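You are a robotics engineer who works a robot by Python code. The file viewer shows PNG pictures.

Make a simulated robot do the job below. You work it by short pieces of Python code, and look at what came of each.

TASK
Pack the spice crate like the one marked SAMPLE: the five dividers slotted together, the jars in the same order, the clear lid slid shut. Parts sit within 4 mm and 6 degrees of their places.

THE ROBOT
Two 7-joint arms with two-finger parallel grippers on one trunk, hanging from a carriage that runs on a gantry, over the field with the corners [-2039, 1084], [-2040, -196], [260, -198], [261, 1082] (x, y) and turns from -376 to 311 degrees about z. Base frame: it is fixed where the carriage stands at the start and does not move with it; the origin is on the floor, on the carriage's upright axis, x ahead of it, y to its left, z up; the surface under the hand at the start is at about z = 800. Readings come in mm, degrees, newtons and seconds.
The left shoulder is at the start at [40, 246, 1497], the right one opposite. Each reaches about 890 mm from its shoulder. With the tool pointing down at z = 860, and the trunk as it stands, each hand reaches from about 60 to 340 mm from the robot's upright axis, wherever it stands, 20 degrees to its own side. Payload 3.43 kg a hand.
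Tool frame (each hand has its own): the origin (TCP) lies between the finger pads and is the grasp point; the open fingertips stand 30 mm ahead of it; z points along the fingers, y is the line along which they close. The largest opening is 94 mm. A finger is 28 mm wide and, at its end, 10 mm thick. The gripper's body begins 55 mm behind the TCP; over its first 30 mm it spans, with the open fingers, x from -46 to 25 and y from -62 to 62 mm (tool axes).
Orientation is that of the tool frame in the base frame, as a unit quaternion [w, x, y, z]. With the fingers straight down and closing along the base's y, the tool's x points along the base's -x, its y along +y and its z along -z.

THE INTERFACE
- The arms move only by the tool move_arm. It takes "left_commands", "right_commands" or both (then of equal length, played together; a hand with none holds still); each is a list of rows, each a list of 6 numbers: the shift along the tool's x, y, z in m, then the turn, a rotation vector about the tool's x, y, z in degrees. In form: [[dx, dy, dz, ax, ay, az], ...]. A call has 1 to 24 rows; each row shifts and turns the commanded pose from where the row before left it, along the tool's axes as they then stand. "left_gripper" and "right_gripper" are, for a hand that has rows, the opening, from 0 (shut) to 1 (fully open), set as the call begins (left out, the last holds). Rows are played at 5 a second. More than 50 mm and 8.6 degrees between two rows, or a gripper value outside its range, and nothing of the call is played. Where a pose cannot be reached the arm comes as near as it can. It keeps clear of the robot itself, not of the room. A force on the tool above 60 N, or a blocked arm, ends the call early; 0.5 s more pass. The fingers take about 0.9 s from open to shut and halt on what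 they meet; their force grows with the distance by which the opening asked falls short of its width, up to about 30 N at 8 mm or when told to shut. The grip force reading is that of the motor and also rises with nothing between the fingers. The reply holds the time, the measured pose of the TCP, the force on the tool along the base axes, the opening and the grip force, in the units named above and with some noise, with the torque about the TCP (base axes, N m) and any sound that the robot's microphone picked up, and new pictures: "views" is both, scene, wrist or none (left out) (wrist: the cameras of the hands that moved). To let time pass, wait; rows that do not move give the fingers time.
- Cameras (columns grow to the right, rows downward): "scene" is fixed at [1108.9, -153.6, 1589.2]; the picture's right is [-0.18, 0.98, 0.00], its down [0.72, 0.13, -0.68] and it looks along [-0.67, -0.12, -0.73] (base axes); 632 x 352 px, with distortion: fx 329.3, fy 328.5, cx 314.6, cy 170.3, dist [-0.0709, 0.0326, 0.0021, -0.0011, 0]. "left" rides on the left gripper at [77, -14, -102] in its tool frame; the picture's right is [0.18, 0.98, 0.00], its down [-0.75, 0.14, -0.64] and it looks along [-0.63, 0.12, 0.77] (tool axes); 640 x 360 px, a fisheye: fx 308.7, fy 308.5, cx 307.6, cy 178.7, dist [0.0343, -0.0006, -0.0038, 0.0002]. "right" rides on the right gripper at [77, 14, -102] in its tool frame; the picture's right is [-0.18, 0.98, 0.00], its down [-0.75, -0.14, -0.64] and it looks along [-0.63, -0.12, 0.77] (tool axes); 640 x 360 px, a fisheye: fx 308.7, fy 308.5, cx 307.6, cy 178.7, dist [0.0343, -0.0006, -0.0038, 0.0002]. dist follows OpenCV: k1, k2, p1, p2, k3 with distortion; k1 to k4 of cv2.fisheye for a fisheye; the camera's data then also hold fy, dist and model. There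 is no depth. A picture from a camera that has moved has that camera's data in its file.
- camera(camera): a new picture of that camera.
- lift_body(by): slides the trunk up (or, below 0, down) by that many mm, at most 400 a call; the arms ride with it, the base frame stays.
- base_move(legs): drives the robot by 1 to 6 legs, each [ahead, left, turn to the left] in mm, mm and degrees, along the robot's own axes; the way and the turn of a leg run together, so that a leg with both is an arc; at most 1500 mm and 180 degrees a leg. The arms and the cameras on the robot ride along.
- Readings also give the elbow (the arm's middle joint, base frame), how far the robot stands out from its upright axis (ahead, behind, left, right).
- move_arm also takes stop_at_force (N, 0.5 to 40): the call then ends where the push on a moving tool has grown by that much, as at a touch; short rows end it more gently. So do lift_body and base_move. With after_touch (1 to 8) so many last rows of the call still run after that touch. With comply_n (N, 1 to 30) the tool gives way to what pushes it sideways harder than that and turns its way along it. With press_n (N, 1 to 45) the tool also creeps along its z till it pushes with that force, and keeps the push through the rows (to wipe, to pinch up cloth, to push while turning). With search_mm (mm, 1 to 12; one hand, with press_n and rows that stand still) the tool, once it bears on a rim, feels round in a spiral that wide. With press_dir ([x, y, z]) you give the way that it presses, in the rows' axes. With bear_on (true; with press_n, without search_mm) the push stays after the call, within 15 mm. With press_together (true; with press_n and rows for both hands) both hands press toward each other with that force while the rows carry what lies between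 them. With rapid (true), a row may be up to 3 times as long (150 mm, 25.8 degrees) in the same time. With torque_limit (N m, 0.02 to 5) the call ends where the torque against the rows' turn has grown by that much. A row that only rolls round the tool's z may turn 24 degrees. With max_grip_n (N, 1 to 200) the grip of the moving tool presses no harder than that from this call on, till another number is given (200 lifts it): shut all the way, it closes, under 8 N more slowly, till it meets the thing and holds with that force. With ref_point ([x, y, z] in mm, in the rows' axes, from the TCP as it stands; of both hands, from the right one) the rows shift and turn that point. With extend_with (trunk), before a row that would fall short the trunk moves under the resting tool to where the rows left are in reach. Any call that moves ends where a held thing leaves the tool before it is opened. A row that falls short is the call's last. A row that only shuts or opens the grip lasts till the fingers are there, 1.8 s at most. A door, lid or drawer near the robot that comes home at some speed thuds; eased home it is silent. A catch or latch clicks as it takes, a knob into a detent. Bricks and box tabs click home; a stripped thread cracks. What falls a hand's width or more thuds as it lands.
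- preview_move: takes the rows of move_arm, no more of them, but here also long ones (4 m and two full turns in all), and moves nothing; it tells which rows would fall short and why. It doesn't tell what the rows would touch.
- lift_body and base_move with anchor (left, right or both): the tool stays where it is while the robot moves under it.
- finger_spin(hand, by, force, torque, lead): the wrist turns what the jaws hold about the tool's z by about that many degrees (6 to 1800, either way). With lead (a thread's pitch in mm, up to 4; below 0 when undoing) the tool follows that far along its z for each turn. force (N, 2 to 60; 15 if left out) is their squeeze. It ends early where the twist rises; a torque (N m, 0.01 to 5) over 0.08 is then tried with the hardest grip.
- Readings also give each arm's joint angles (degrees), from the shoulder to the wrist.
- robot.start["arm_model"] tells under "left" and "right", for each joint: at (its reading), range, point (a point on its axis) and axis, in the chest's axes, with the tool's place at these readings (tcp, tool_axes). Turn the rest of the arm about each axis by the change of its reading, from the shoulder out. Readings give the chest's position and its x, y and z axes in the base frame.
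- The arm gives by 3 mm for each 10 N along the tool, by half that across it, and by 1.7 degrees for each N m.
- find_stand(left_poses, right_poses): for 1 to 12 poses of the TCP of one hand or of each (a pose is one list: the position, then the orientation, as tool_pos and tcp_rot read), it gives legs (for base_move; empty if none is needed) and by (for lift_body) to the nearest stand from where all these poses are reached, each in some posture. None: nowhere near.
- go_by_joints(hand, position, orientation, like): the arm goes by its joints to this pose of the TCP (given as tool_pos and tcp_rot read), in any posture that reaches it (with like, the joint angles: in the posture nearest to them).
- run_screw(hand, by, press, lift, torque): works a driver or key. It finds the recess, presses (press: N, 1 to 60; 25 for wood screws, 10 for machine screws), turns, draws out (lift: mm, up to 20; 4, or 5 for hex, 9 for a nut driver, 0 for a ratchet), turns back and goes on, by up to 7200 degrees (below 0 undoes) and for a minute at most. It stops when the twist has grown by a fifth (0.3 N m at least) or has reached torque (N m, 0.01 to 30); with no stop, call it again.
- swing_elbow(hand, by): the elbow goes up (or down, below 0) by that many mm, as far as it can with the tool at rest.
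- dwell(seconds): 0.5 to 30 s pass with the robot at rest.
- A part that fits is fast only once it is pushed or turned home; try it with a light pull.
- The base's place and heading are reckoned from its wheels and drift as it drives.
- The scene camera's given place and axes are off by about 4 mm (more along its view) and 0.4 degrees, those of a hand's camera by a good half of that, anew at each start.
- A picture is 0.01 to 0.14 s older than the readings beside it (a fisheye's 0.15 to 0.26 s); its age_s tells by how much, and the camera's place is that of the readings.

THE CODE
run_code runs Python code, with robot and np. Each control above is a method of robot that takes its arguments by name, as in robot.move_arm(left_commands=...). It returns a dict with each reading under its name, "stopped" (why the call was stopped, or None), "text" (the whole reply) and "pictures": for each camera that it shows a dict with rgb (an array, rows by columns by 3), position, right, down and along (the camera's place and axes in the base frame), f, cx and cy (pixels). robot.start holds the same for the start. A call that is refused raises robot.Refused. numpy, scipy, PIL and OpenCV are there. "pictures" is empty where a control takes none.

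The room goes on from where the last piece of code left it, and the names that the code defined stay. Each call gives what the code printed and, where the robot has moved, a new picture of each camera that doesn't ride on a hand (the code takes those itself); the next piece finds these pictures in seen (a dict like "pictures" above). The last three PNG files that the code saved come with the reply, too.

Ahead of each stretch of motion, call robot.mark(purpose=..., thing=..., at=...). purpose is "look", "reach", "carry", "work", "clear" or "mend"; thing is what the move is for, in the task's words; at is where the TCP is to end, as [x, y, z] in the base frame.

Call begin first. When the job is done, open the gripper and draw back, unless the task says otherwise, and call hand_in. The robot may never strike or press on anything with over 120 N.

Request:
begin()

```text
The code runs in /workdir/runs/start0.
time_s: 0.0
left_tool_pos: [386.5, -64.2, 1089.2]
left_tcp_rot: [0.0, 0.0, 1.0, 0.0]
left_ft_force: [0.4, -0.4, -0.9]
left_torque: [0.0, -0.02, -0.03]
left_finger_gap: 93.9
left_grasp_force: 0.0
left_joint angles: [12.4, -8.7, -43.2, 96.4, 6.2, -111.4, 38.1]
left_elbow: [131.5, 175.1, 1176.5]
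right_tool_pos: [394.6, -530.0, 1063.3]
right_tcp_rot: [0.0, 0.0, 1.0, 0.0]
right_ft_force: [-0.2, -1.2, 0.1]
right_torque: [0.0, 0.02, 0.05]
right_finger_gap: 94.0
right_grasp_force: 0.1
right_joint angles: [18.4, 66.5, -24.2, 84.7, -83.6, -21.8, 92.1]
right_elbow: [112.3, -553.4, 1366.4]
trunk travel left (down, up): [-650.0, 131.0]
robot x, y, heading: [-3.0, -1.9, 0.0]
stands out: [441.0, 94.0, 311.0, 624.0]
chest position: [0.0, -0.2, 1497.1]
chest axes: [[1.0, 0.0, 0.0], [0.0, 1.0, 0.0], [0.0, 0.0, 1.0]]
at 0 s; pictures: scene
```

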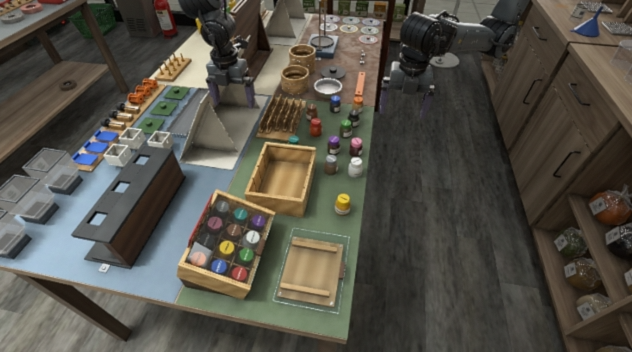

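```python
import numpy as np, cv2
from PIL import Image
print(robot.start.keys())
print(robot.start['text'])
print(robot.start['arm_model'])
P={}
for c in ['scene','left','right']:
    r=robot.camera(camera=c)
    print(r.keys())
    P[c]=r['pictures'][c]
    print({k:v for k,v in P[c].items() if k!='rgb'})
im=Image.fromarray(P['scene']['rgb'])
im.crop((160,60,400,330)).resize((240*5,270*5),Image.BICUBIC).save('s.png')
Image.fromarray(P['left']['rgb']).resize((1280,720),Image.BICUBIC).save('l.png')
Image.fromarray(P['right']['rgb']).resize((1280,720),Image.BICUBIC).save('r.png')
```

```text
dict_keys(['stopped', 'text', 'time_s', 'left_tool_pos', 'left_tcp_rot', 'left_ft_force', 'left_torque', 'left_finger_gap', 'left_grasp_force', 'left_joint angles', 'left_elbow', 'right_tool_pos', 'right_tcp_rot', 'right_ft_force', 'right_torque', 'right_finger_gap', 'right_grasp_force', 'right_joint angles', 'right_elbow', 'trunk travel left (down, up)', 'robot x, y, heading', 'stands out', 'chest position', 'chest axes', 'pictures', 'arm_model'])
time_s: 0.0
left_tool_pos: [386.5, -64.2, 1089.2]
left_tcp_rot: [0.0, 0.0, 1.0, 0.0]
left_ft_force: [0.4, -0.4, -0.9]
left_torque: [0.0, -0.02, -0.03]
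left_finger_gap: 93.9
left_grasp_force: 0.0
left_joint angles: [12.4, -8.7, -43.2, 96.4, 6.2, -111.4, 38.1]
left_elbow: [131.5, 175.1, 1176.5]
right_tool_pos: [394.6, -530.0, 1063.3]
right_tcp_rot: [0.0, 0.0, 1.0, 0.0]
right_ft_force: [-0.2, -1.2, 0.1]
right_torque: [0.0, 0.02, 0.05]
right_finger_gap: 94.0
right_grasp_force: 0.1
right_joint angles: [18.4, 66.5, -24.2, 84.7, -83.6, -21.8, 92.1]
right_elbow: [112.3, -553.4, 1366.4]
trunk travel left (down, up): [-650.0, 131.0]
robot x, y, heading: [-3.0, -1.9, 0.0]
stands out: [441.0, 94.0, 311.0, 624.0]
chest position: [0.0, -0.2, 1497.1]
chest axes: [[1.0, 0.0, 0.0], [0.0, 1.0, 0.0], [0.0, 0.0, 1.0]]
{'left': {'at': [12.36, -8.67, -43.23, 96.37, 6.18, -111.37, 38.12], 'range': [[-66.0, 170.0], [-23.0, 147.0], [-147.0, 147.0], [2.0, 144.0], [-84.0, 84.0], [-115.0, 115.0], [-172.0, 172.0]], 'point': [[40.0, 173.2, 0.0], [40.0, 246.2, 0.0], [61.5, 230.9, -98.1], [133.2, 173.9, -319.1], [329.6, -18.8, -245.7], [386.8, -63.7, -217.2], [386.8, -63.7, -272.2]], 'axis': [[0.0, -1.0, 0.0], [0.9768, 0.0, 0.214], [-0.2115, 0.1507, 0.9657], [-0.6925, -0.7203, -0.0392], [-0.2867, 0.2249, 0.9313], [-0.6172, -0.7868, 0.0], [0.0, 0.0, 1.0]], 'slides': [False, False, False, False, False, False, False], 'tcp': [386.8, -63.7, -407.2], 'tool_axes': [[-1.0, -0.0001, 0.0], [-0.0001, 1.0, 0.0], [0.0, 0.0, -1.0]]}, 'right': {'at': [18.37, 66.5, -24.19, 84.74, -83.59, -21.78, 92.15], 'range': [[-66.0, 170.0], [-23.0, 147.0], [-147.0, 147.0], [2.0, 144.0], [-84.0, 84.0], [-115.0, 115.0], [-172.0, 172.0]], 'point': [[40.0, -173.2, 0.0], [40.0, -246.2, 0.0], [52.8, -339.4, -38.4], [113.3, -551.8, -130.4], [395.1, -558.5, -171.3], [394.0, -529.6, -243.9], [394.0, -529.6, -298.9]], 'axis': [[0.0, -1.0, 0.0], [-0.9491, 0.0, -0.3151], [0.1256, -0.9171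, -0.3784], [0.1253, -0.3637, 0.923], [0.0349, -0.9282, -0.3705], [0.9993, 0.0375, 0.0002], [0.0002, -0.0006, -1.0]], 'slides': [False, False, False, False, False, False, False], 'tcp': [394.0, -529.7, -433.9], 'tool_axes': [[-1.0, -0.0001, -0.0002], [-0.0001, 1.0, -0.0006], [0.0002, -0.0006, -1.0]]}}
dict_keys(['stopped', 'text', 'taken', 'pictures'])
{'position': array([1108.9, -153.6, 1589.2]), 'right': array([-0.1835,  0.983 ,  0.    ]), 'down': array([ 0.7203,  0.1345, -0.6805]), 'along': array([-0.6689, -0.1249, -0.7328]), 'f': 329.3, 'cx': 314.6, 'cy': 170.3, 'fy': 328.5, 'dist': array([-0.0709,  0.0326,  0.0021, -0.0011,  0.    ]), 'model': 'radial', 'age_s': 0.02}
dict_keys(['stopped', 'text', 'taken', 'pictures'])
{'position': array([ 309.3,  -78.9, 1192. ]), 'right': array([-1.839e-01,  9.829e-01,  4.000e-04]), 'down': array([0.7539, 0.1408, 0.6417]), 'along': array([ 0.6307,  0.1184, -0.767 ]), 'f': 308.7, 'cx': 307.6, 'cy': 178.7, 'fy': 308.5, 'dist': array([ 0.0343, -0.0006, -0.0038,  0.0002]), 'model': 'fisheye', 'age_s': 0.232}
dict_keys(['stopped', 'text', 'taken', 'pictures'])
{'position': array([ 316.6, -514.7, 1163.8]), 'right': array([ 1.842e-01,  9.829e-01, -7.000e-04]), 'down': array([ 0.7535, -0.1406,  0.6423]), 'along': array([ 0.6312, -0.1188, -0.7664]), 'f': 308.7, 'cx': 307.6, 'cy': 178.7, 'fy': 308.5, 'dist': array([ 0.0343, -0.0006, -0.0038,  0.0002]), 'model': 'fisheye', 'age_s': 0.251}
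at 0 s; pictures: s.png, l.png, r.png
```

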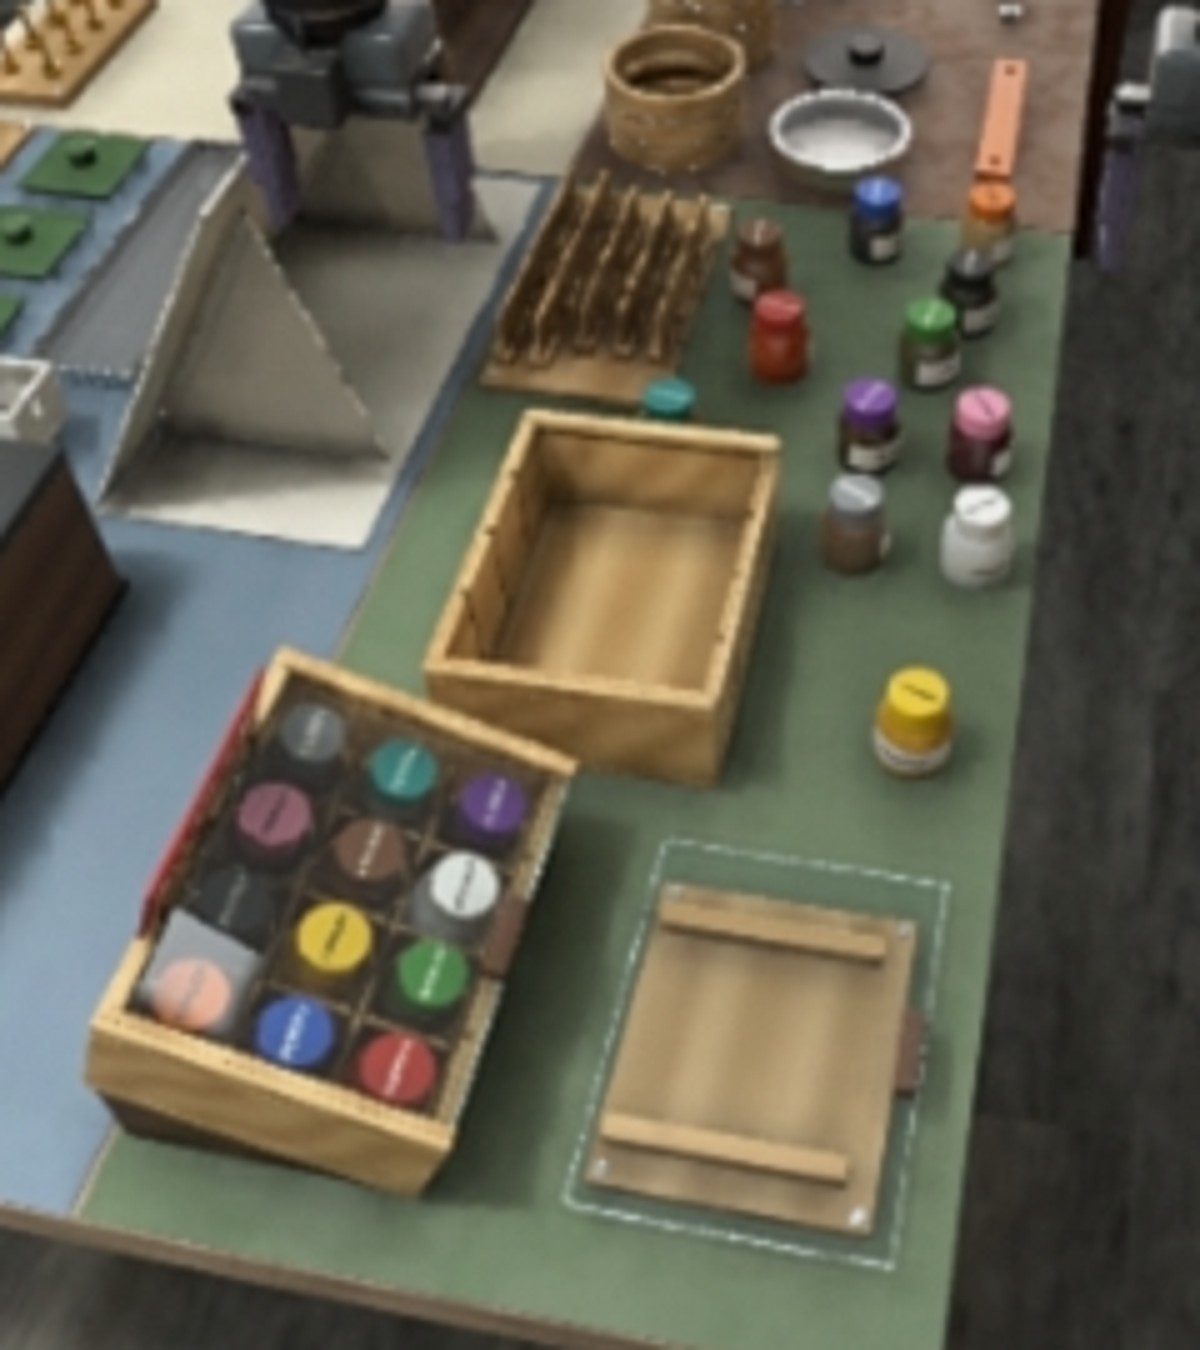

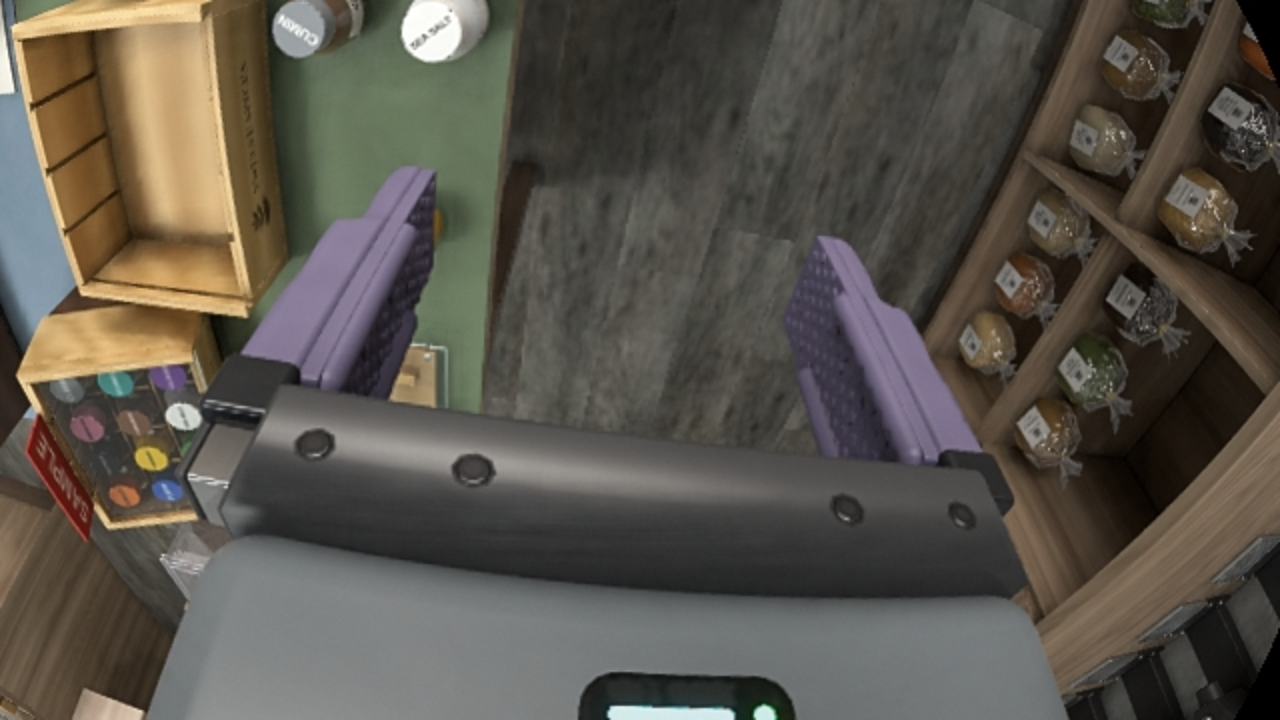

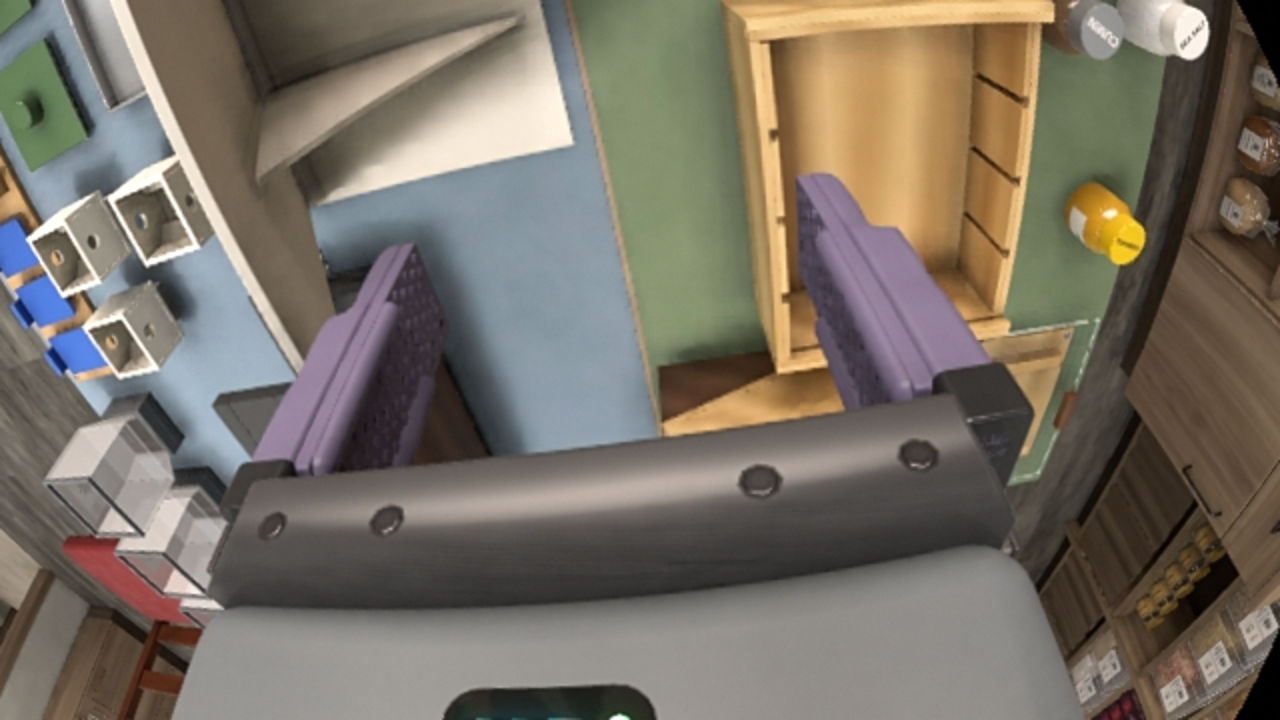

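```python
from scipy.spatial.transform import Rotation as Rot
from scipy.optimize import least_squares
def Kof(p): return np.array([[p['f'],0,p['cx']],[0,p['fy'],p['cy']],[0,0,1.]])
def Rof(p):
    R=np.stack([p['right'],p['down'],p['along']],1)
    u,s,vt=np.linalg.svd(R); return u@vt
def rays(p,uv):
    uv=np.array(uv,float).reshape(-1,1,2)
    if p['model']=='fisheye': n=cv2.fisheye.undistortPoints(uv,Kof(p),np.array(p['dist'],float))
    else: n=cv2.undistortPointsIter(uv,Kof(p),np.array(p['dist'],float),None,None,(cv2.TERM_CRITERIA_COUNT|cv2.TERM_CRITERIA_EPS,50,1e-9))
    n=n.reshape(-1,2); d=np.c_[n,np.ones(len(n))]@Rof(p).T
    return d/np.linalg.norm(d,axis=1,keepdims=True)
def onz(p,uv,z):
    d=rays(p,uv); o=np.array(p['position'])
    return o+d*((z-o[2])/d[:,2])[:,None]
def proj(p,X):
    X=np.array(X,float).reshape(-1,3); c=(X-np.array(p['position']))@Rof(p)
    D=p['dist']
    if p['model']=='fisheye':
        r=np.hypot(c[:,0],c[:,1]); th=np.arctan2(r,c[:,2]); t2=th*th
        td=th*(1+D[0]*t2+D[1]*t2**2+D[2]*t2**3+D[3]*t2**4); s=td/np.maximum(r,1e-9)
        x=c[:,0]*s;y=c[:,1]*s
    else:
        a=c[:,0]/c[:,2];b=c[:,1]/c[:,2];r2=a*a+b*b
        k=1+D[0]*r2+D[1]*r2**2+D[4]*r2**3
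        x=a*k+2*D[2]*a*b+D[3]*(r2+2*a*a);y=b*k+D[2]*(r2+2*b*b)+2*D[3]*a*b
    return np.c_[p['f']*x+p['cx'],p['fy']*y+p['cy']]
def tri(obs):
    A=np.zeros((3,3));b=np.zeros(3);L=[]
    for p,uv in obs:
        d=rays(p,uv)[0];o=np.array(p['position']);M=np.eye(3)-np.outer(d,d);A+=M;b+=M@o;L.append((M,o))
    X=np.linalg.solve(A,b)
    return X,[round(float(np.linalg.norm(M@(X-o))),1) for M,o in L]
def snap(c,n=6):
    ps=[robot.camera(camera=c)['pictures'][c] for _ in range(n)]
    p=dict(ps[-1]); p['rgb']=np.mean([q['rgb'].astype(float) for q in ps],0).round().astype(np.uint8)
    for k in ['position','right','down','along']: p[k]=np.mean([q[k] for q in ps],0)
    return p
def top(p,z,x0,x1,y0,y1,s=2,grid=50,name=None):
    # picture: right=+y, down=+x (as the scene camera)
    xs=np.arange(x0,x1,1/s);ys=np.arange(y0,y1,1/s)
    YY,XX=np.meshgrid(ys,xs)
    uv=proj(p,np.c_[XX.ravel(),YY.ravel(),np.full(XX.size,z)]).astype(np.float32)
    im=cv2.remap(p['rgb'],uv[:,0].reshape(XX.shape),uv[:,1].reshape(XX.shape),cv2.INTER_CUBIC)
    if grid:
        ov=im.copy()
        for x in np.arange(np.ceil(x0/grid)*grid,x1,grid):
            r=int(round((x-x0)*s));cv2.line(ov,(0,r),(im.shape[1],r),(0,255,255),1)
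        for y in np.arange(np.ceil(y0/grid)*grid,y1,grid):
            c=int(round((y-y0)*s));cv2.line(ov,(c,0),(c,im.shape[0]),(0,255,255),1)
        im=cv2.addWeighted(im,0.7,ov,0.3,0)
        for x in np.arange(np.ceil(x0/grid)*grid,x1,grid):
            cv2.putText(im,str(int(x)),(2,int(round((x-x0)*s))-2),0,0.45,(255,255,0),1)
        for y in np.arange(np.ceil(y0/grid)*grid,y1,grid):
            cv2.putText(im,str(int(y)),(int(round((y-y0)*s))+2,12),0,0.45,(255,255,0),1)
    if name: Image.fromarray(im).save(name)
    return im
def crop(p,u0,v0,u1,v1,s,name=None,pts=None,lines=None,tick=10):
    a=p['rgb'] if isinstance(p,dict) else p
    im=np.array(Image.fromarray(a).crop((u0,v0,u1,v1)).resize(((u1-u0)*s,(v1-v0)*s),Image.BICUBIC))
    f=lambda q:(int(round((q[0]-u0+0.5)*s-0.5)),int(round((q[1]-v0+0.5)*s-0.5)))
    if tick:
        for u in range((u0//tick+1)*tick,u1,tick):
            c=f((u,0))[0];cv2.line(im,(c,0),(c,8),(255,255,0),1)
            if u%(2*tick)==0: cv2.putText(im,str(u),(c-12,20),0,0.4,(255,255,0),1)
        for v in range((v0//tick+1)*tick,v1,tick):
            c=f((0,v))[1];cv2.line(im,(0,c),(8,c),(255,255,0),1)
            if v%(2*tick)==0: cv2.putText(im,str(v),(10,c+4),0,0.4,(255,255,0),1)
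    if pts is not None:
        for q in pts: cv2.drawMarker(im,f(q),(255,0,255),cv2.MARKER_CROSS,9,1)
    if lines is not None:
        for l in lines:
            cv2.polylines(im,[np.array([f(q) for q in l],np.int32)],False,(0,255,255),1,cv2.LINE_AA)
    if name: Image.fromarray(im).save(name)
    return im
S0=snap('scene',12);L0=snap('left');R0=snap('right')
top(S0,800,0,850,-600,-50,1.6,name='t.png')
crop(S0,240,85,375,225,8,'a.png')
crop(S0,170,180,360,325,7,'b.png')
```

```text
at 0 s; pictures: t.png, a.png, b.png
```

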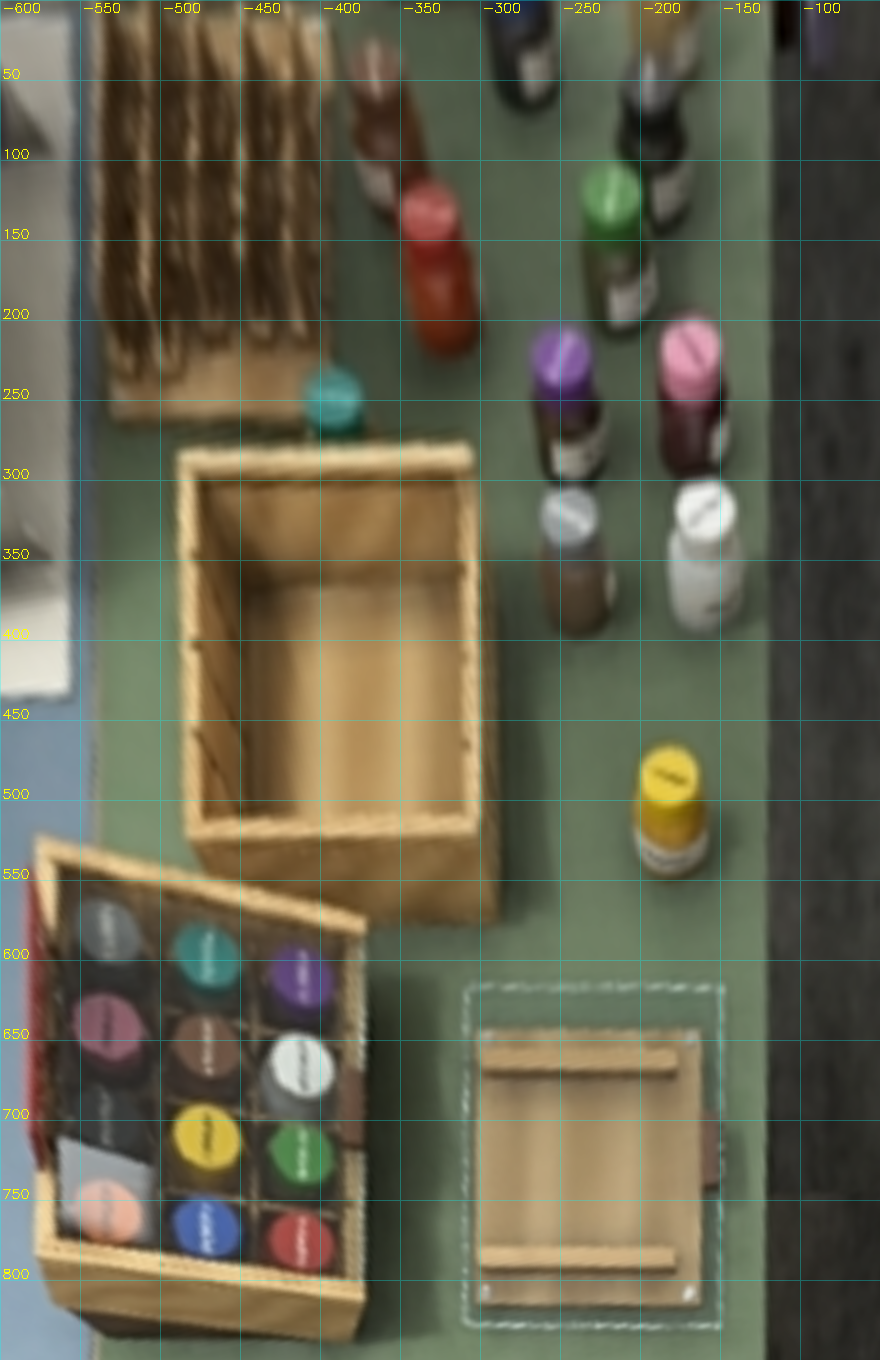

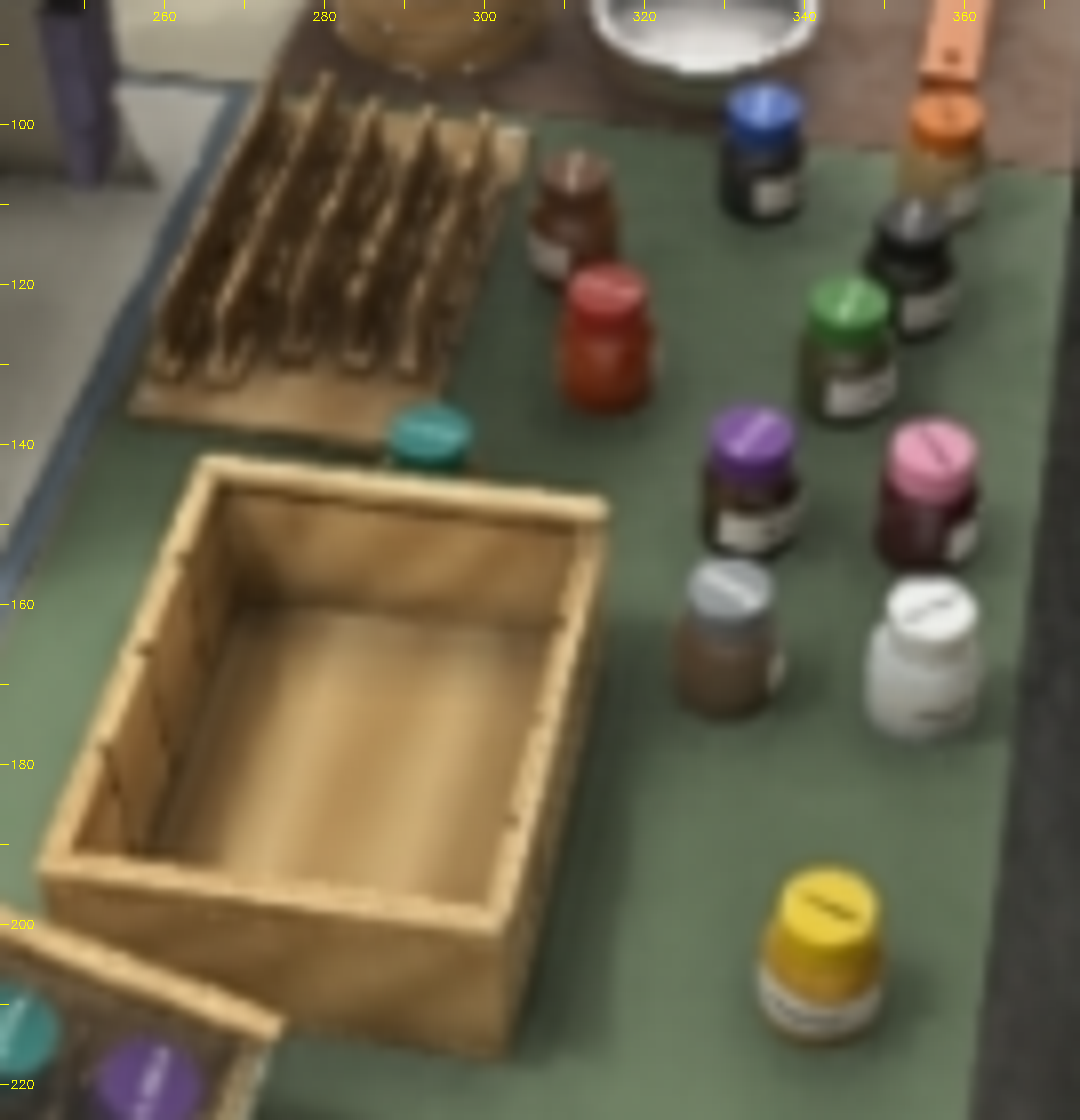

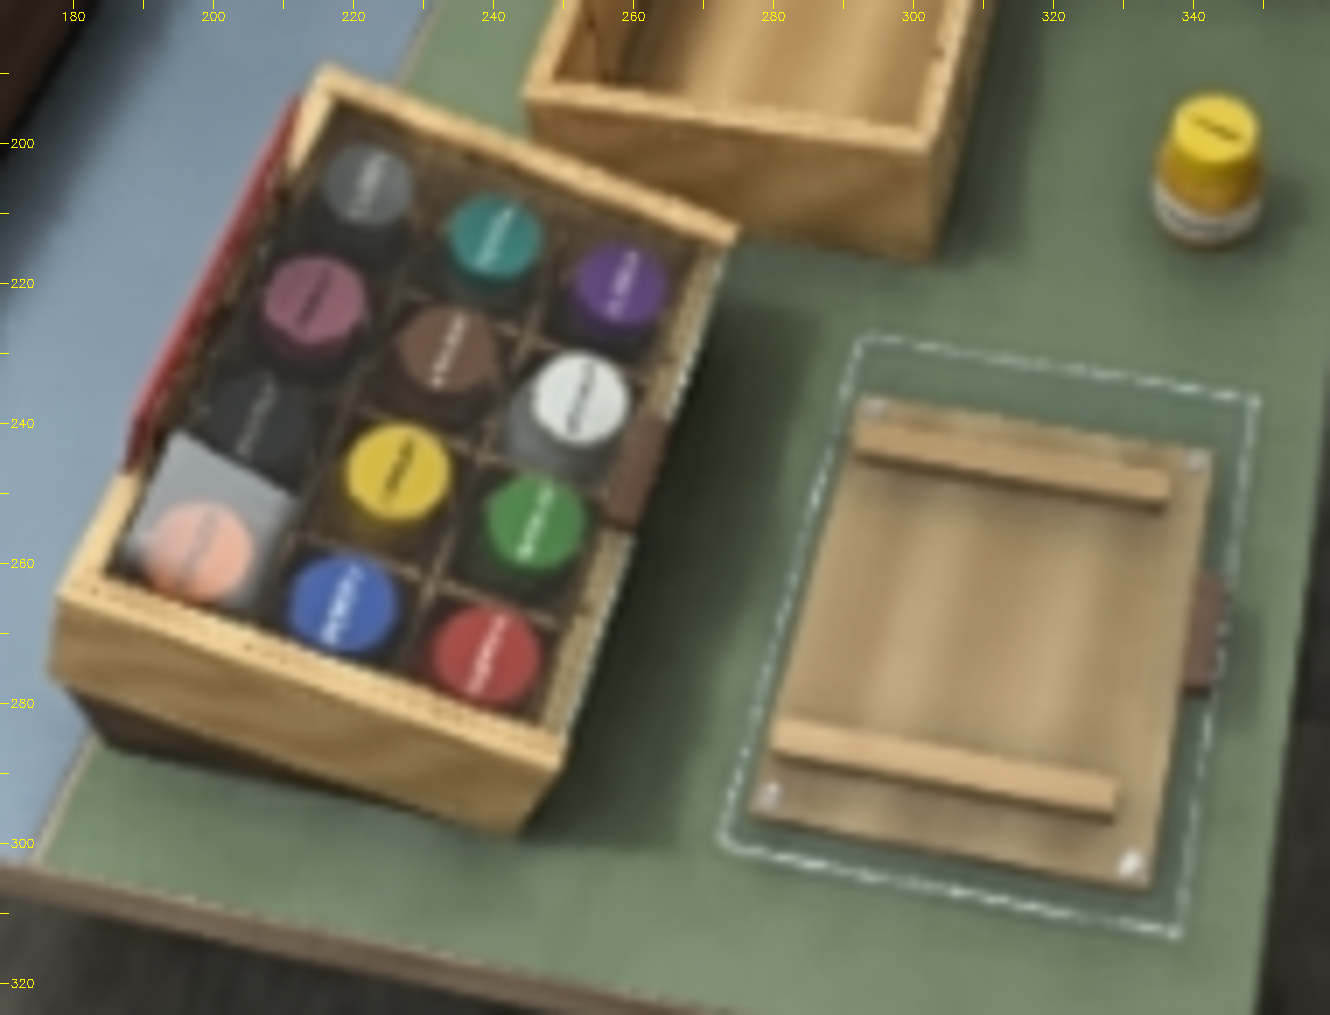

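```python
crop(L0,0,0,260,280,4,'a.png')
crop(R0,340,0,620,260,4,'b.png')
crop(L0,0,140,130,290,8,'c.png')
```

```text
at 0 s; pictures: a.png, b.png, c.png
```

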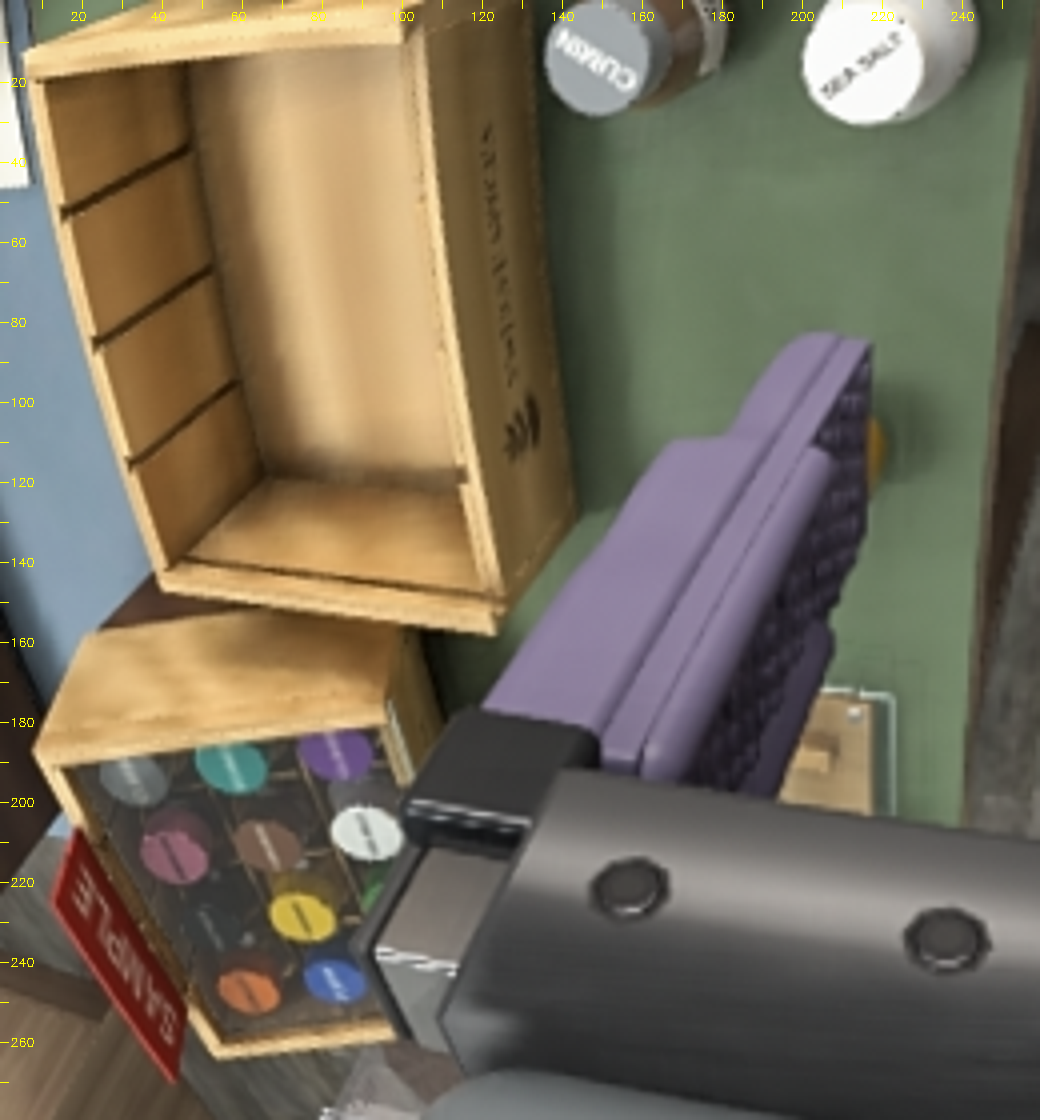

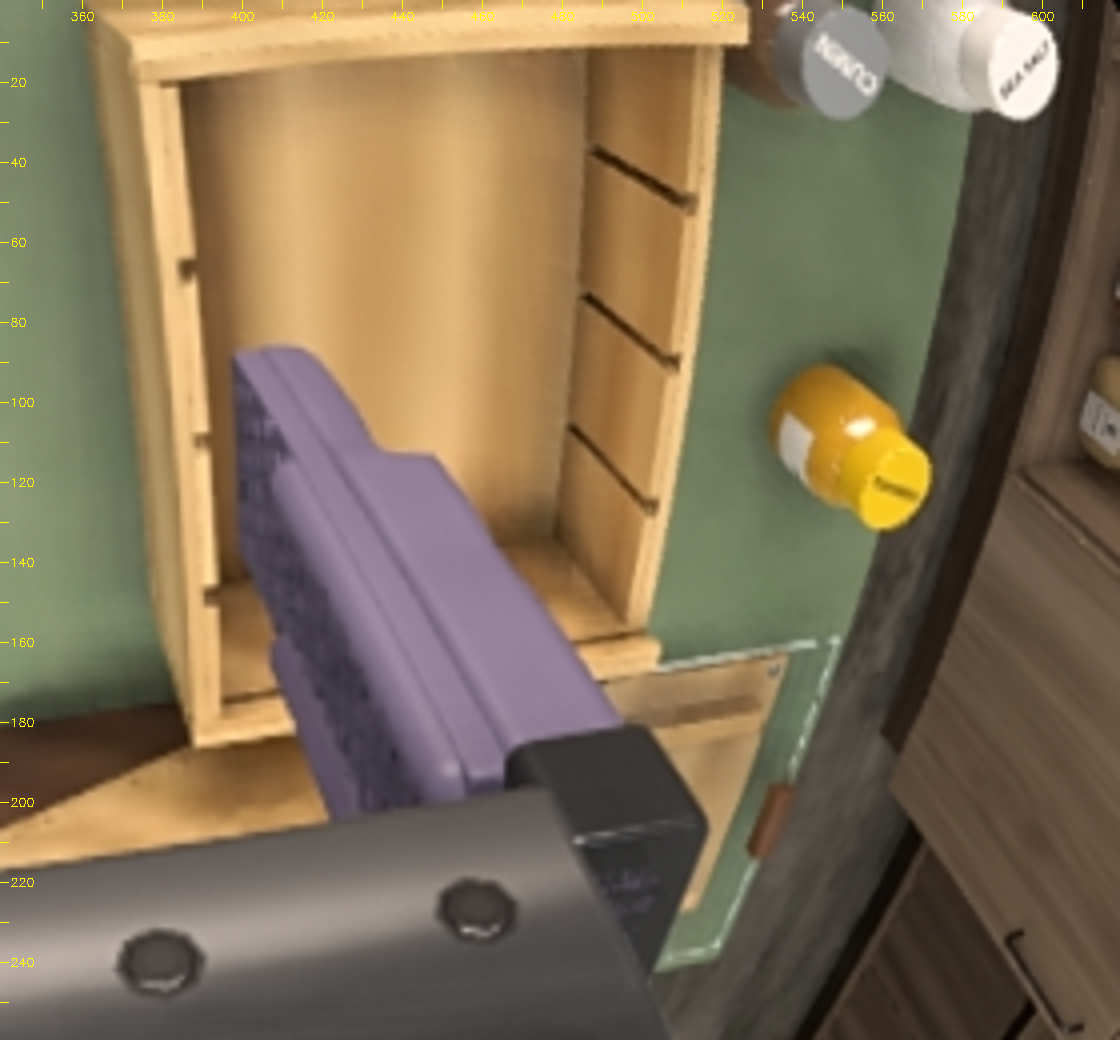

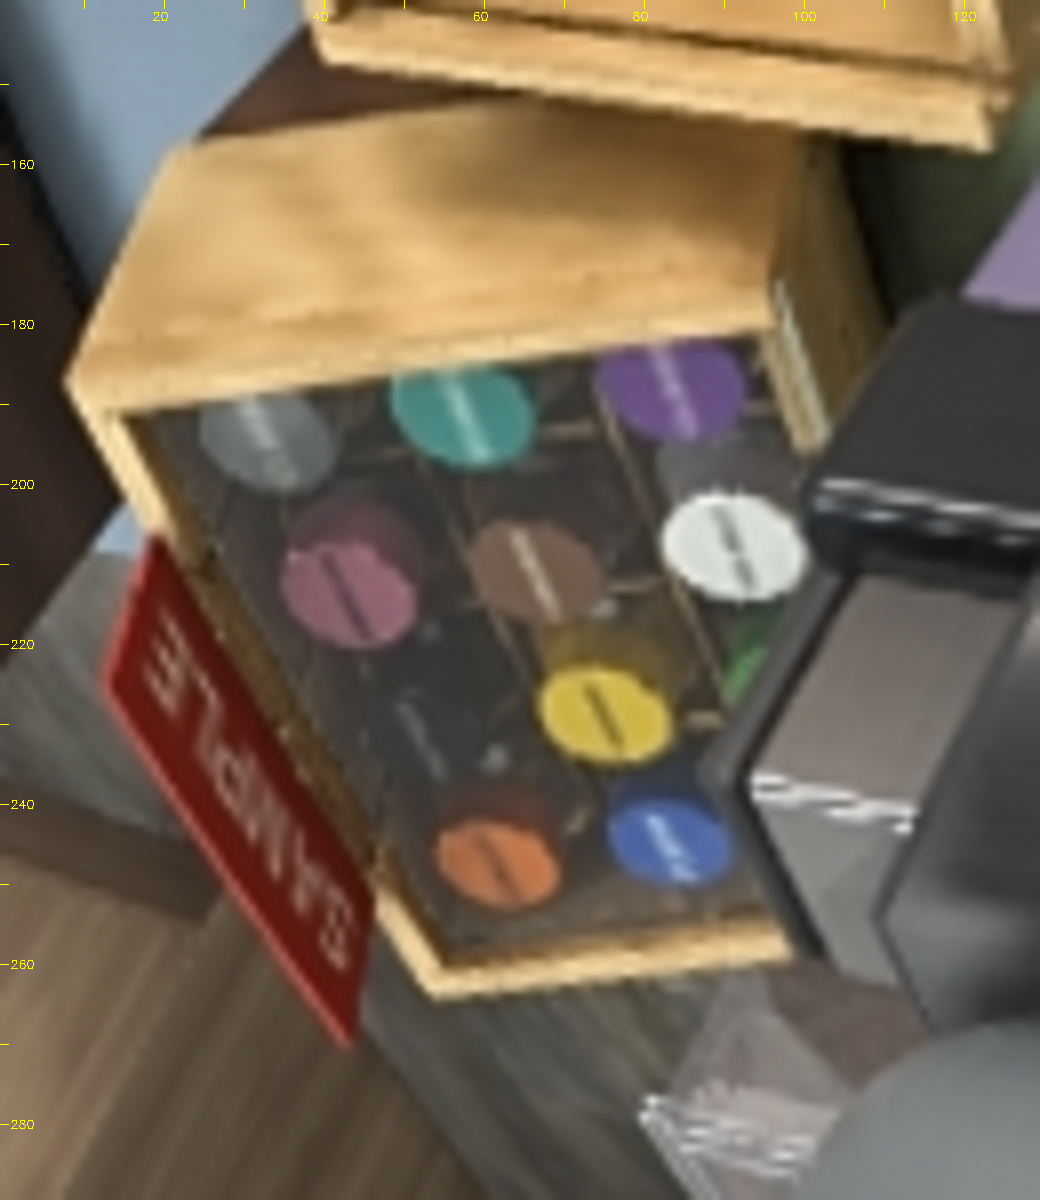

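```python
def U(x,y,s,u0=0,v0=0): return ((x+0.5)/s-0.5+u0,(y+0.5)/s-0.5+v0)
l=lambda x,y:(L0,U(x,y,4)); r_=lambda x,y:(R0,U(x,y,4,340,0)); s_=lambda x,y:(S0,U(x,y,8,240,85))
np.set_printoptions(precision=1,suppress=True)
F={'g1':[l(66,210),r_(188,268),s_(185,553)],'g2':[l(98,343),r_(202,440),s_(146,650)],'g3':[l(133,463),r_(212,595),s_(106,748)],
'f3':[l(462,474),r_(650,506),s_(512,820)],
'c+-':[l(160,585),r_(195,747),s_(38,872)],'c++':[l(495,634),r_(660,668),s_(505,925)],'c--':[l(24,50),r_(133,62),s_(203,455)],
'cumin':[l(598,60),r_(846,64),s_(731,585)],'salt':[l(863,65),r_(1022,68),s_(931,608)],'turm':[r_(893,488),s_(829,905)],
'bot++':[l(578,515),s_(503,1057)]}
for k,o in F.items():
    print(k,*tri(o), '| hands only', tri(o[:2])[0] if len(o)>2 else '')
for z in (800,805,810):
    print(z,onz(L0,[U(188,149,4),U(213,270,4),U(240,383,4),U(268,478,4)],z),onz(R0,[U(592,150,4,340),U(583,296,4,340),U(570,428,4,340),U(555,538,4,340)],z))
sb=lambda x,y:(S0,U(x,y,7,170,180))
print('lid corner', tri([l(893,693),r_(838,638),sb(1260,400)]))
print('stand corner', tri([l(872,699),r_(788,652),sb(1212,450)]))
print('lid corner2', tri([r_(718,960),sb(1180,937)]))
print('tab', tri([r_(772,820),sb(1205,632)]))
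```

```text
g1 [ 423.9 -451.   877.5] [1.5, 7.0, 6.5] | hands only [ 427.6 -456.3  871.7]
g2 [ 474.2 -450.5  876.1] [1.2, 5.8, 5.6] | hands only [ 477.9 -455.2  871.4]
g3 [ 524.  -449.6  876.4] [1.2, 5.7, 5.1] | hands only [ 528.3 -454.   871.9]
f3 [ 521.7 -300.8  864.5] [0.2, 5.7, 5.8] | hands only [ 525.4 -304.   860.4]
c+- [ 581.5 -456.3  875.9] [0.8, 5.5, 5.3] | hands only [ 585.  -460.6  873.3]
c++ [ 578.2 -291.3  877.5] [0.2, 5.9, 6.0] | hands only [ 582.7 -294.5  873.5]
c-- [ 369.2 -459.8  877.9] [2.4, 8.1, 6.6] | hands only [ 372.  -465.1  871.7]
cumin [ 383.3 -242.8  856.4] [1.1, 6.3, 6.9] | hands only [ 385.7 -246.2  851.6]
salt [ 380.4 -164.2  855.2] [1.6, 5.9, 6.8] | hands only [ 382.6 -166.9  850.6]
turm [ 532.7 -184.4  854.5] [6.2, 6.2] | hands only 
bot++ [ 575.8 -290.1  801.6] [1.4, 1.4] | hands only 
800 [[ 428.6 -458.7  800. ]
 [ 479.6 -456.   800. ]
 [ 530.4 -453.9  800. ]
 [ 576.3 -450.9  800. ]] [[ 428.2 -304.2  800. ]
 [ 479.4 -303.4  800. ]
 [ 530.3 -302.7  800. ]
 [ 577.3 -302.5  800. ]]
805 [[ 427.1 -453.9  805. ]
 [ 477.4 -451.2  805. ]
 [ 527.6 -449.1  805. ]
 [ 572.9 -446.1  805. ]] [[ 426.7 -307.1  805. ]
 [ 477.2 -306.3  805. ]
 [ 527.4 -305.7  805. ]
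 [ 573.7 -305.4  805. ]]
810 [[ 425.6 -449.   810. ]
 [ 475.2 -446.4  810. ]
 [ 524.7 -444.3  810. ]
 [ 569.5 -441.4  810. ]] [[ 425.1 -310.   810. ]
 [ 474.9 -309.2  810. ]
 [ 524.4 -308.6  810. ]
 [ 570.1 -308.3  810. ]]
lid corner (array([ 631.4, -153.6,  817.9]), [2.7, 5.2, 6.8])
stand corner (array([ 648.1, -167.2,  803.7]), [1.1, 4.9, 5.1])
lid corner2 (array([ 841.4, -154. ,  824.9]), [5.3, 5.3])
tab (array([ 734.1, -159.6,  825.2]), [4.8, 4.8])
at 0 s; pictures: none, as the robot has not moved
```

```python
jp={'blue':(765,103),'orange':(946,113),'black':(914,216),'brown':(576,168),'red':(607,287),'green':(848,300),'teal':(430,430),'purple':(752,430),'pink':(932,447),'grey':(731,585),'white':(931,608),'yellow':(829,905)}
J0={k:onz(S0,[U(*v,8,240,85)],851)[0] for k,v in jp.items()}
print(J0)
AM=robot.start['arm_model']
def fk(hand,q,allp=False):
    m=AM[hand];R=np.eye(3);t=np.zeros(3);pts=[];axs=[]
    for i in range(7):
        a=np.array(m['axis'][i]);a=a/np.linalg.norm(a);p=np.array(m['point'][i])
        pts.append(R@p+t);axs.append(R@a)
        Ri=Rot.from_rotvec(a*np.radians(q[i]-m['at'][i])).as_matrix()
        t=R@(p-Ri@p)+t;R=R@Ri
    P=R@np.array(m['tcp'])+t;RR=R@np.array(m['tool_axes']).T
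    return (P,RR,np.array(pts),np.array(axs)) if allp else (P,RR)
def Rz(a): return Rot.from_euler('z',a,degrees=True).as_matrix()
RD=np.diag([-1.,1,-1])
def Rtool(psi,pitch=0,roll=0): return Rz(psi)@RD@Rot.from_euler('yx',[pitch,roll],degrees=True).as_matrix()
def ik(hand,P,R,q0=None,it=60):
    rg=np.array(AM[hand]['range']);mid=rg.mean(1);hw=(rg[:,1]-rg[:,0])/2
    q=np.array(q0 if q0 is not None else [20,40,-20,85,0,-60,0],float)
    for k in range(it):
        p,r,pts,axs=fk(hand,q,True)
        e=np.r_[(P-p)/300,Rot.from_matrix(R@r.T).as_rotvec()]
        Jm=np.r_[np.cross(axs,p-pts).T/300,axs.T]
        Ji=Jm.T@np.linalg.inv(Jm@Jm.T+1e-3*np.eye(6))
        g=-((q-mid)/hw)**5*0.3*(k<it-8); g[6]=0
        dq=Ji@e+(np.eye(7)-Ji@Jm)@g
        dq*=min(1,0.3/np.abs(dq).max()) if np.abs(dq).max()>0 else 1
        q=q+np.degrees(dq); q[:6]=np.clip(q[:6],rg[:6,0],rg[:6,1])
    p,r=fk(hand,q)
    return q,np.linalg.norm(P-p)+100*np.linalg.norm(Rot.from_matrix(R@r.T).as_rotvec()),np.minimum(q-rg[:,0],rg[:,1]-q)[:6].min()
def test(hand,base,h,zc,pts,psi=None):
    out=[]
    for P in pts:
        Pc=Rz(-h)@(np.array(P)-np.array([base[0],base[1],zc]))
        q,e,m=ik(hand,Pc,Rtool(0),it=35)
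        out.append((q,e,m if e<2 else -e))
    return out
ptsR=[(130,-530,870),(130,-420,970),(60,-185,870),(60,-185,960),(555,-430,890),(555,-430,970),(533,-185,870),(383,-165,950)]
import time;t0=time.time()
for base,h in [((260,0),-55),((260,80),-60),((260,50),-75),((260,100),-45),((260,0),-90),((260,100),-75)]:
    for zc in (1400,1300,1200):
        o=test('right',base,h,zc,ptsR)
        print(base,h,zc,[int(x[2]) for x in o])
print(time.time()-t0)
```

```text
{'blue': array([  40.3, -271.8,  851. ]), 'orange': array([  32. , -184.7,  851. ]), 'black': array([ 117. , -191.6,  851. ]), 'brown': array([ 109.5, -351.7,  851. ]), 'red': array([ 195. , -321.2,  851. ]), 'green': array([ 184.1, -214.2,  851. ]), 'teal': array([ 303.3, -376.9,  851. ]), 'purple': array([ 278.3, -243.7,  851. ]), 'pink': array([ 274.9, -168. ,  851. ]), 'grey': array([ 371.7, -238.5,  851. ]), 'white': array([ 369.8, -159.1,  851. ]), 'yellow': array([ 524.7, -180. ,  851. ])}
(260, 0) -55 1400 [18, 6, -46, -82, 11, 12, 14, 7]
(260, 0) -55 1300 [4, -70, -46, -253, 9, -10, 6, -52]
(260, 0) -55 1200 [-68, -203, -277, -259, -24, -77, -46, -186]
(260, 80) -60 1400 [22, 3, 1, -3, 8, 7, 11, 7]
(260, 80) -60 1300 [6, -70, -18, -160, 7, 5, 7, -52]
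(260, 80) -60 1200 [-42, -192, -176, -306, 2, -32, -37, -174]
(260, 50) -75 1400 [23, 4, 16, 1, -131, -80, 3, 7]
(260, 50) -75 1300 [8, -65, 0, -116, -81, -89, 4, -48]
(260, 50) -75 1200 [-31, -171, -127, -191, -89, -93, -20, -155]
(260, 100) -45 1400 [20, 4, -218, -4, 19, 13, 20, 8]
(260, 100) -45 1300 [4, -73, -20, -155, 10, -3, 5, -50]
(260, 100) -45 1200 [-52, -213, -166, -278, -16, -68, -53, -183]
(260, 0) -90 1400 [18, 4, 17, 2, -314, -239, -38, 7]
(260, 0) -90 1300 [9, -61, 1, -91, -236, -236, -32, -44]
(260, 0) -90 1200 [-25, -162, -98, -151, -238, -246, -68, -143]
(260, 100) -75 1400 [27, 5, 18, 6, -142, -155, 2, 7]
(260, 100) -75 1300 [12, -52, 4, -47, -125, -101, 2, -45]
(260, 100) -75 1200 [-9, -142, -55, -154, -105, -116, -14, -146]
1.1891624927520752
at 0 s; pictures: none, as the robot has not moved
```

```python
def test2(hand,base,h,zc,pts):
    out=[]
    for P in pts:
        Pc=Rz(-h)@(np.array(P)-np.array([base[0],base[1],zc]))
        best=None
        for q0 in ([20,40,-20,85,0,-60,0],[10,10,-40,60,0,-80,0]):
            q,e,m=ik(hand,Pc,Rtool(0),q0=q0,it=25)
            s=m if e<2 else -e
            if best is None or s>best[1]: best=(q,s)
            if s>10: break
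        out.append(best)
    return out
ptsR=[(130,-530,870),(130,-420,960),(40,-188,870),(40,-188,950),(555,-430,890),(555,-430,950),(555,-330,950),(383,-165,950)]
ptsL=[(735,-160,850),(735,-160,920),(478,-130,890),(478,-295,890),(555,-430,890),(533,-185,870)]
t0=time.time();res=[]
for bx in (260,180):
  for by in (-190,-100,0,100):
    for h in (-15,-30,-45,-60,-75):
      for zc in (1550,1497,1440):
        o=test2('right',(bx,by),h,zc,ptsR)
        res.append((min(x[1] for x in o),bx,by,h,zc,[int(x[1]) for x in o]))
res.sort(key=lambda x:-x[0])
for x in res[:12]:
    print(x,[int(y[1]) for y in test2('left',x[1:3],x[3],x[4],ptsL)])
print(time.time()-t0)
```

```text
(np.float64(15.997826792338309), 180, 0, -15, 1550, [33, 15, 31, 30, 31, 27, 24, 34]) [-84, -42, 16, -151, -332, 5]
(np.float64(15.206219228535097), 180, -100, -30, 1550, [30, 16, 43, 32, 17, 18, 15, 29]) [24, 24, 30, 16, -63, 24]
(np.float64(14.736359699062309), 260, -100, -45, 1550, [31, 20, 31, 31, 14, 16, 15, 31]) [30, 26, 39, 24, 10, 32]
(np.float64(14.428409229882455), 260, 0, -30, 1550, [36, 14, 23, 22, 25, 24, 22, 35]) [15, 18, 25, 2, -218, 17]
(np.float64(14.276218986980007), 260, 0, -15, 1550, [27, 14, 27, 25, 30, 25, 24, 32]) [-43, 6, 19, -75, -344, 8]
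(np.float64(13.754575836159312), 180, -190, -15, 1550, [13, 23, 20, 18, 22, 22, 19, 26]) [-8, 21, 30, 18, -90, 24]
(np.float64(12.429314535079651), 180, 0, -30, 1550, [35, 12, 28, 26, 21, 21, 18, 31]) [-33, 18, 23, 2, -183, 15]
(np.float64(11.627717146737332), 260, 0, -15, 1497, [22, 11, 26, 21, 25, 20, 22, 22]) [-2, 8, 22, -56, -296, 11]
(np.float64(11.500127497750613), 180, -190, -30, 1550, [24, 20, 24, 14, 14, 15, 11, 21]) [30, 28, 32, 25, 10, 28]
(np.float64(11.295537470836848), 180, -190, -30, 1497, [20, 13, 11, 24, 15, 16, 13, 22]) [29, 25, 31, 27, 12, 28]
(np.float64(11.031967963866002), 260, -190, -30, 1550, [16, 11, 29, 19, 20, 22, 20, 31]) [29, 26, 35, 28, 11, 33]
(np.float64(10.241368511310311), 260, 100, -45, 1497, [39, 12, 12, 10, 19, 19, 17, 24]) [20, 20, 22, 1, -159, 15]
8.162383794784546
at 0 s; pictures: none, as the robot has not moved
```

```python
def q2R(q): return Rot.from_quat([q[1],q[2],q[3],q[0]]).as_matrix()
def R2q(R):
    q=Rot.from_matrix(R).as_quat(); return [float(q[3]),float(q[0]),float(q[1]),float(q[2])]
ST=dict(robot.start)
def pose(hand,r=None):
    r=r or ST
    return np.array(r[hand+'_tool_pos'],float),q2R(r[hand+'_tcp_rot'])
def rows_from(p0,R0,poses):
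    rows=[]
    for p,R in poses:
        d=R0.T@(np.array(p)-p0)/1000; a=Rot.from_matrix(R0.T@R).as_rotvec(degrees=True)
        rows.append([float(x) for x in np.r_[d,a]]); p0=np.array(p,float);R0=R
    return rows
def virt(P,psi,base,h,zc):
    Pc=Rz(-h)@(np.array(P,float)-np.array([base[0],base[1],zc]))+np.array([0,0,1497.])
    return Pc,Rtool(psi-h)
base,h,zc=(260,-30),-45,1520
print([int(x[1]) for x in test2('right',base,h,zc,ptsR)],[int(x[1]) for x in test2('left',base,h,zc,ptsL)])
p0,R0_=pose('right')
tests=[[((130,-430,960),-30),((130,-430,860),0),((130,-430,960),0),((478,-380,960),-90),((478,-380,860),-90)],
[((285,-172,960),-45),((285,-172,865),-45),((285,-172,960),-45),((555,-430,950),-45),((555,-430,880),0)],
[((40,-188,960),-45),((40,-188,865),-45),((40,-188,960),-45),((555,-330,950),0),((555,-330,880),90)],
[((533,-185,960),-45),((533,-185,865),-45),((383,-165,950),-45),((383,-165,865),-90)]]
for T in tests:
    r=robot.preview_move(right_commands=rows_from(p0,R0_,[virt(P,s,base,h,zc) for P,s in T]))
    print(r['text'])
print(r.keys())
```

```text
[30, 3, 21, 20, 16, 16, 16, 27] [27, 24, 35, 17, -17, 27]
right hand would fall short: row 4, 5 (row 4: the arm would meet the other arm; short by 86.0 mm and 22.0 degrees; the last pose is in reach with the trunk moved by 100.0 mm; with extend_with the robot looks for a place from which the rows are in reach)
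right hand would fall short: row 4, 5 (row 4: the arm would meet the other arm; short by 166.0 mm and 0.0 degrees; the last pose is in reach with the trunk moved by -50.0 mm; with extend_with the robot looks for a place from which the rows are in reach)
right hand would fall short: row 4, 5 (row 4: the arm would meet the other arm; short by 110.0 mm and 9.0 degrees; the last pose is in reach with the trunk moved by -500.0 mm; with extend_with the robot looks for a place from which the rows are in reach)
right hand would fall short: row 1, 2, 3, 4 (row 1: the arm would meet the other arm; short by 240.0 mm and 0.0 degrees; another posture of the arm reaches the last pose; with extend_with the robot looks for a place from which the rows are in reach)
dict_keys(['stopped', 'text', 'right hand would fall short', 'pictures'])
at 0 s; pictures: scene
```

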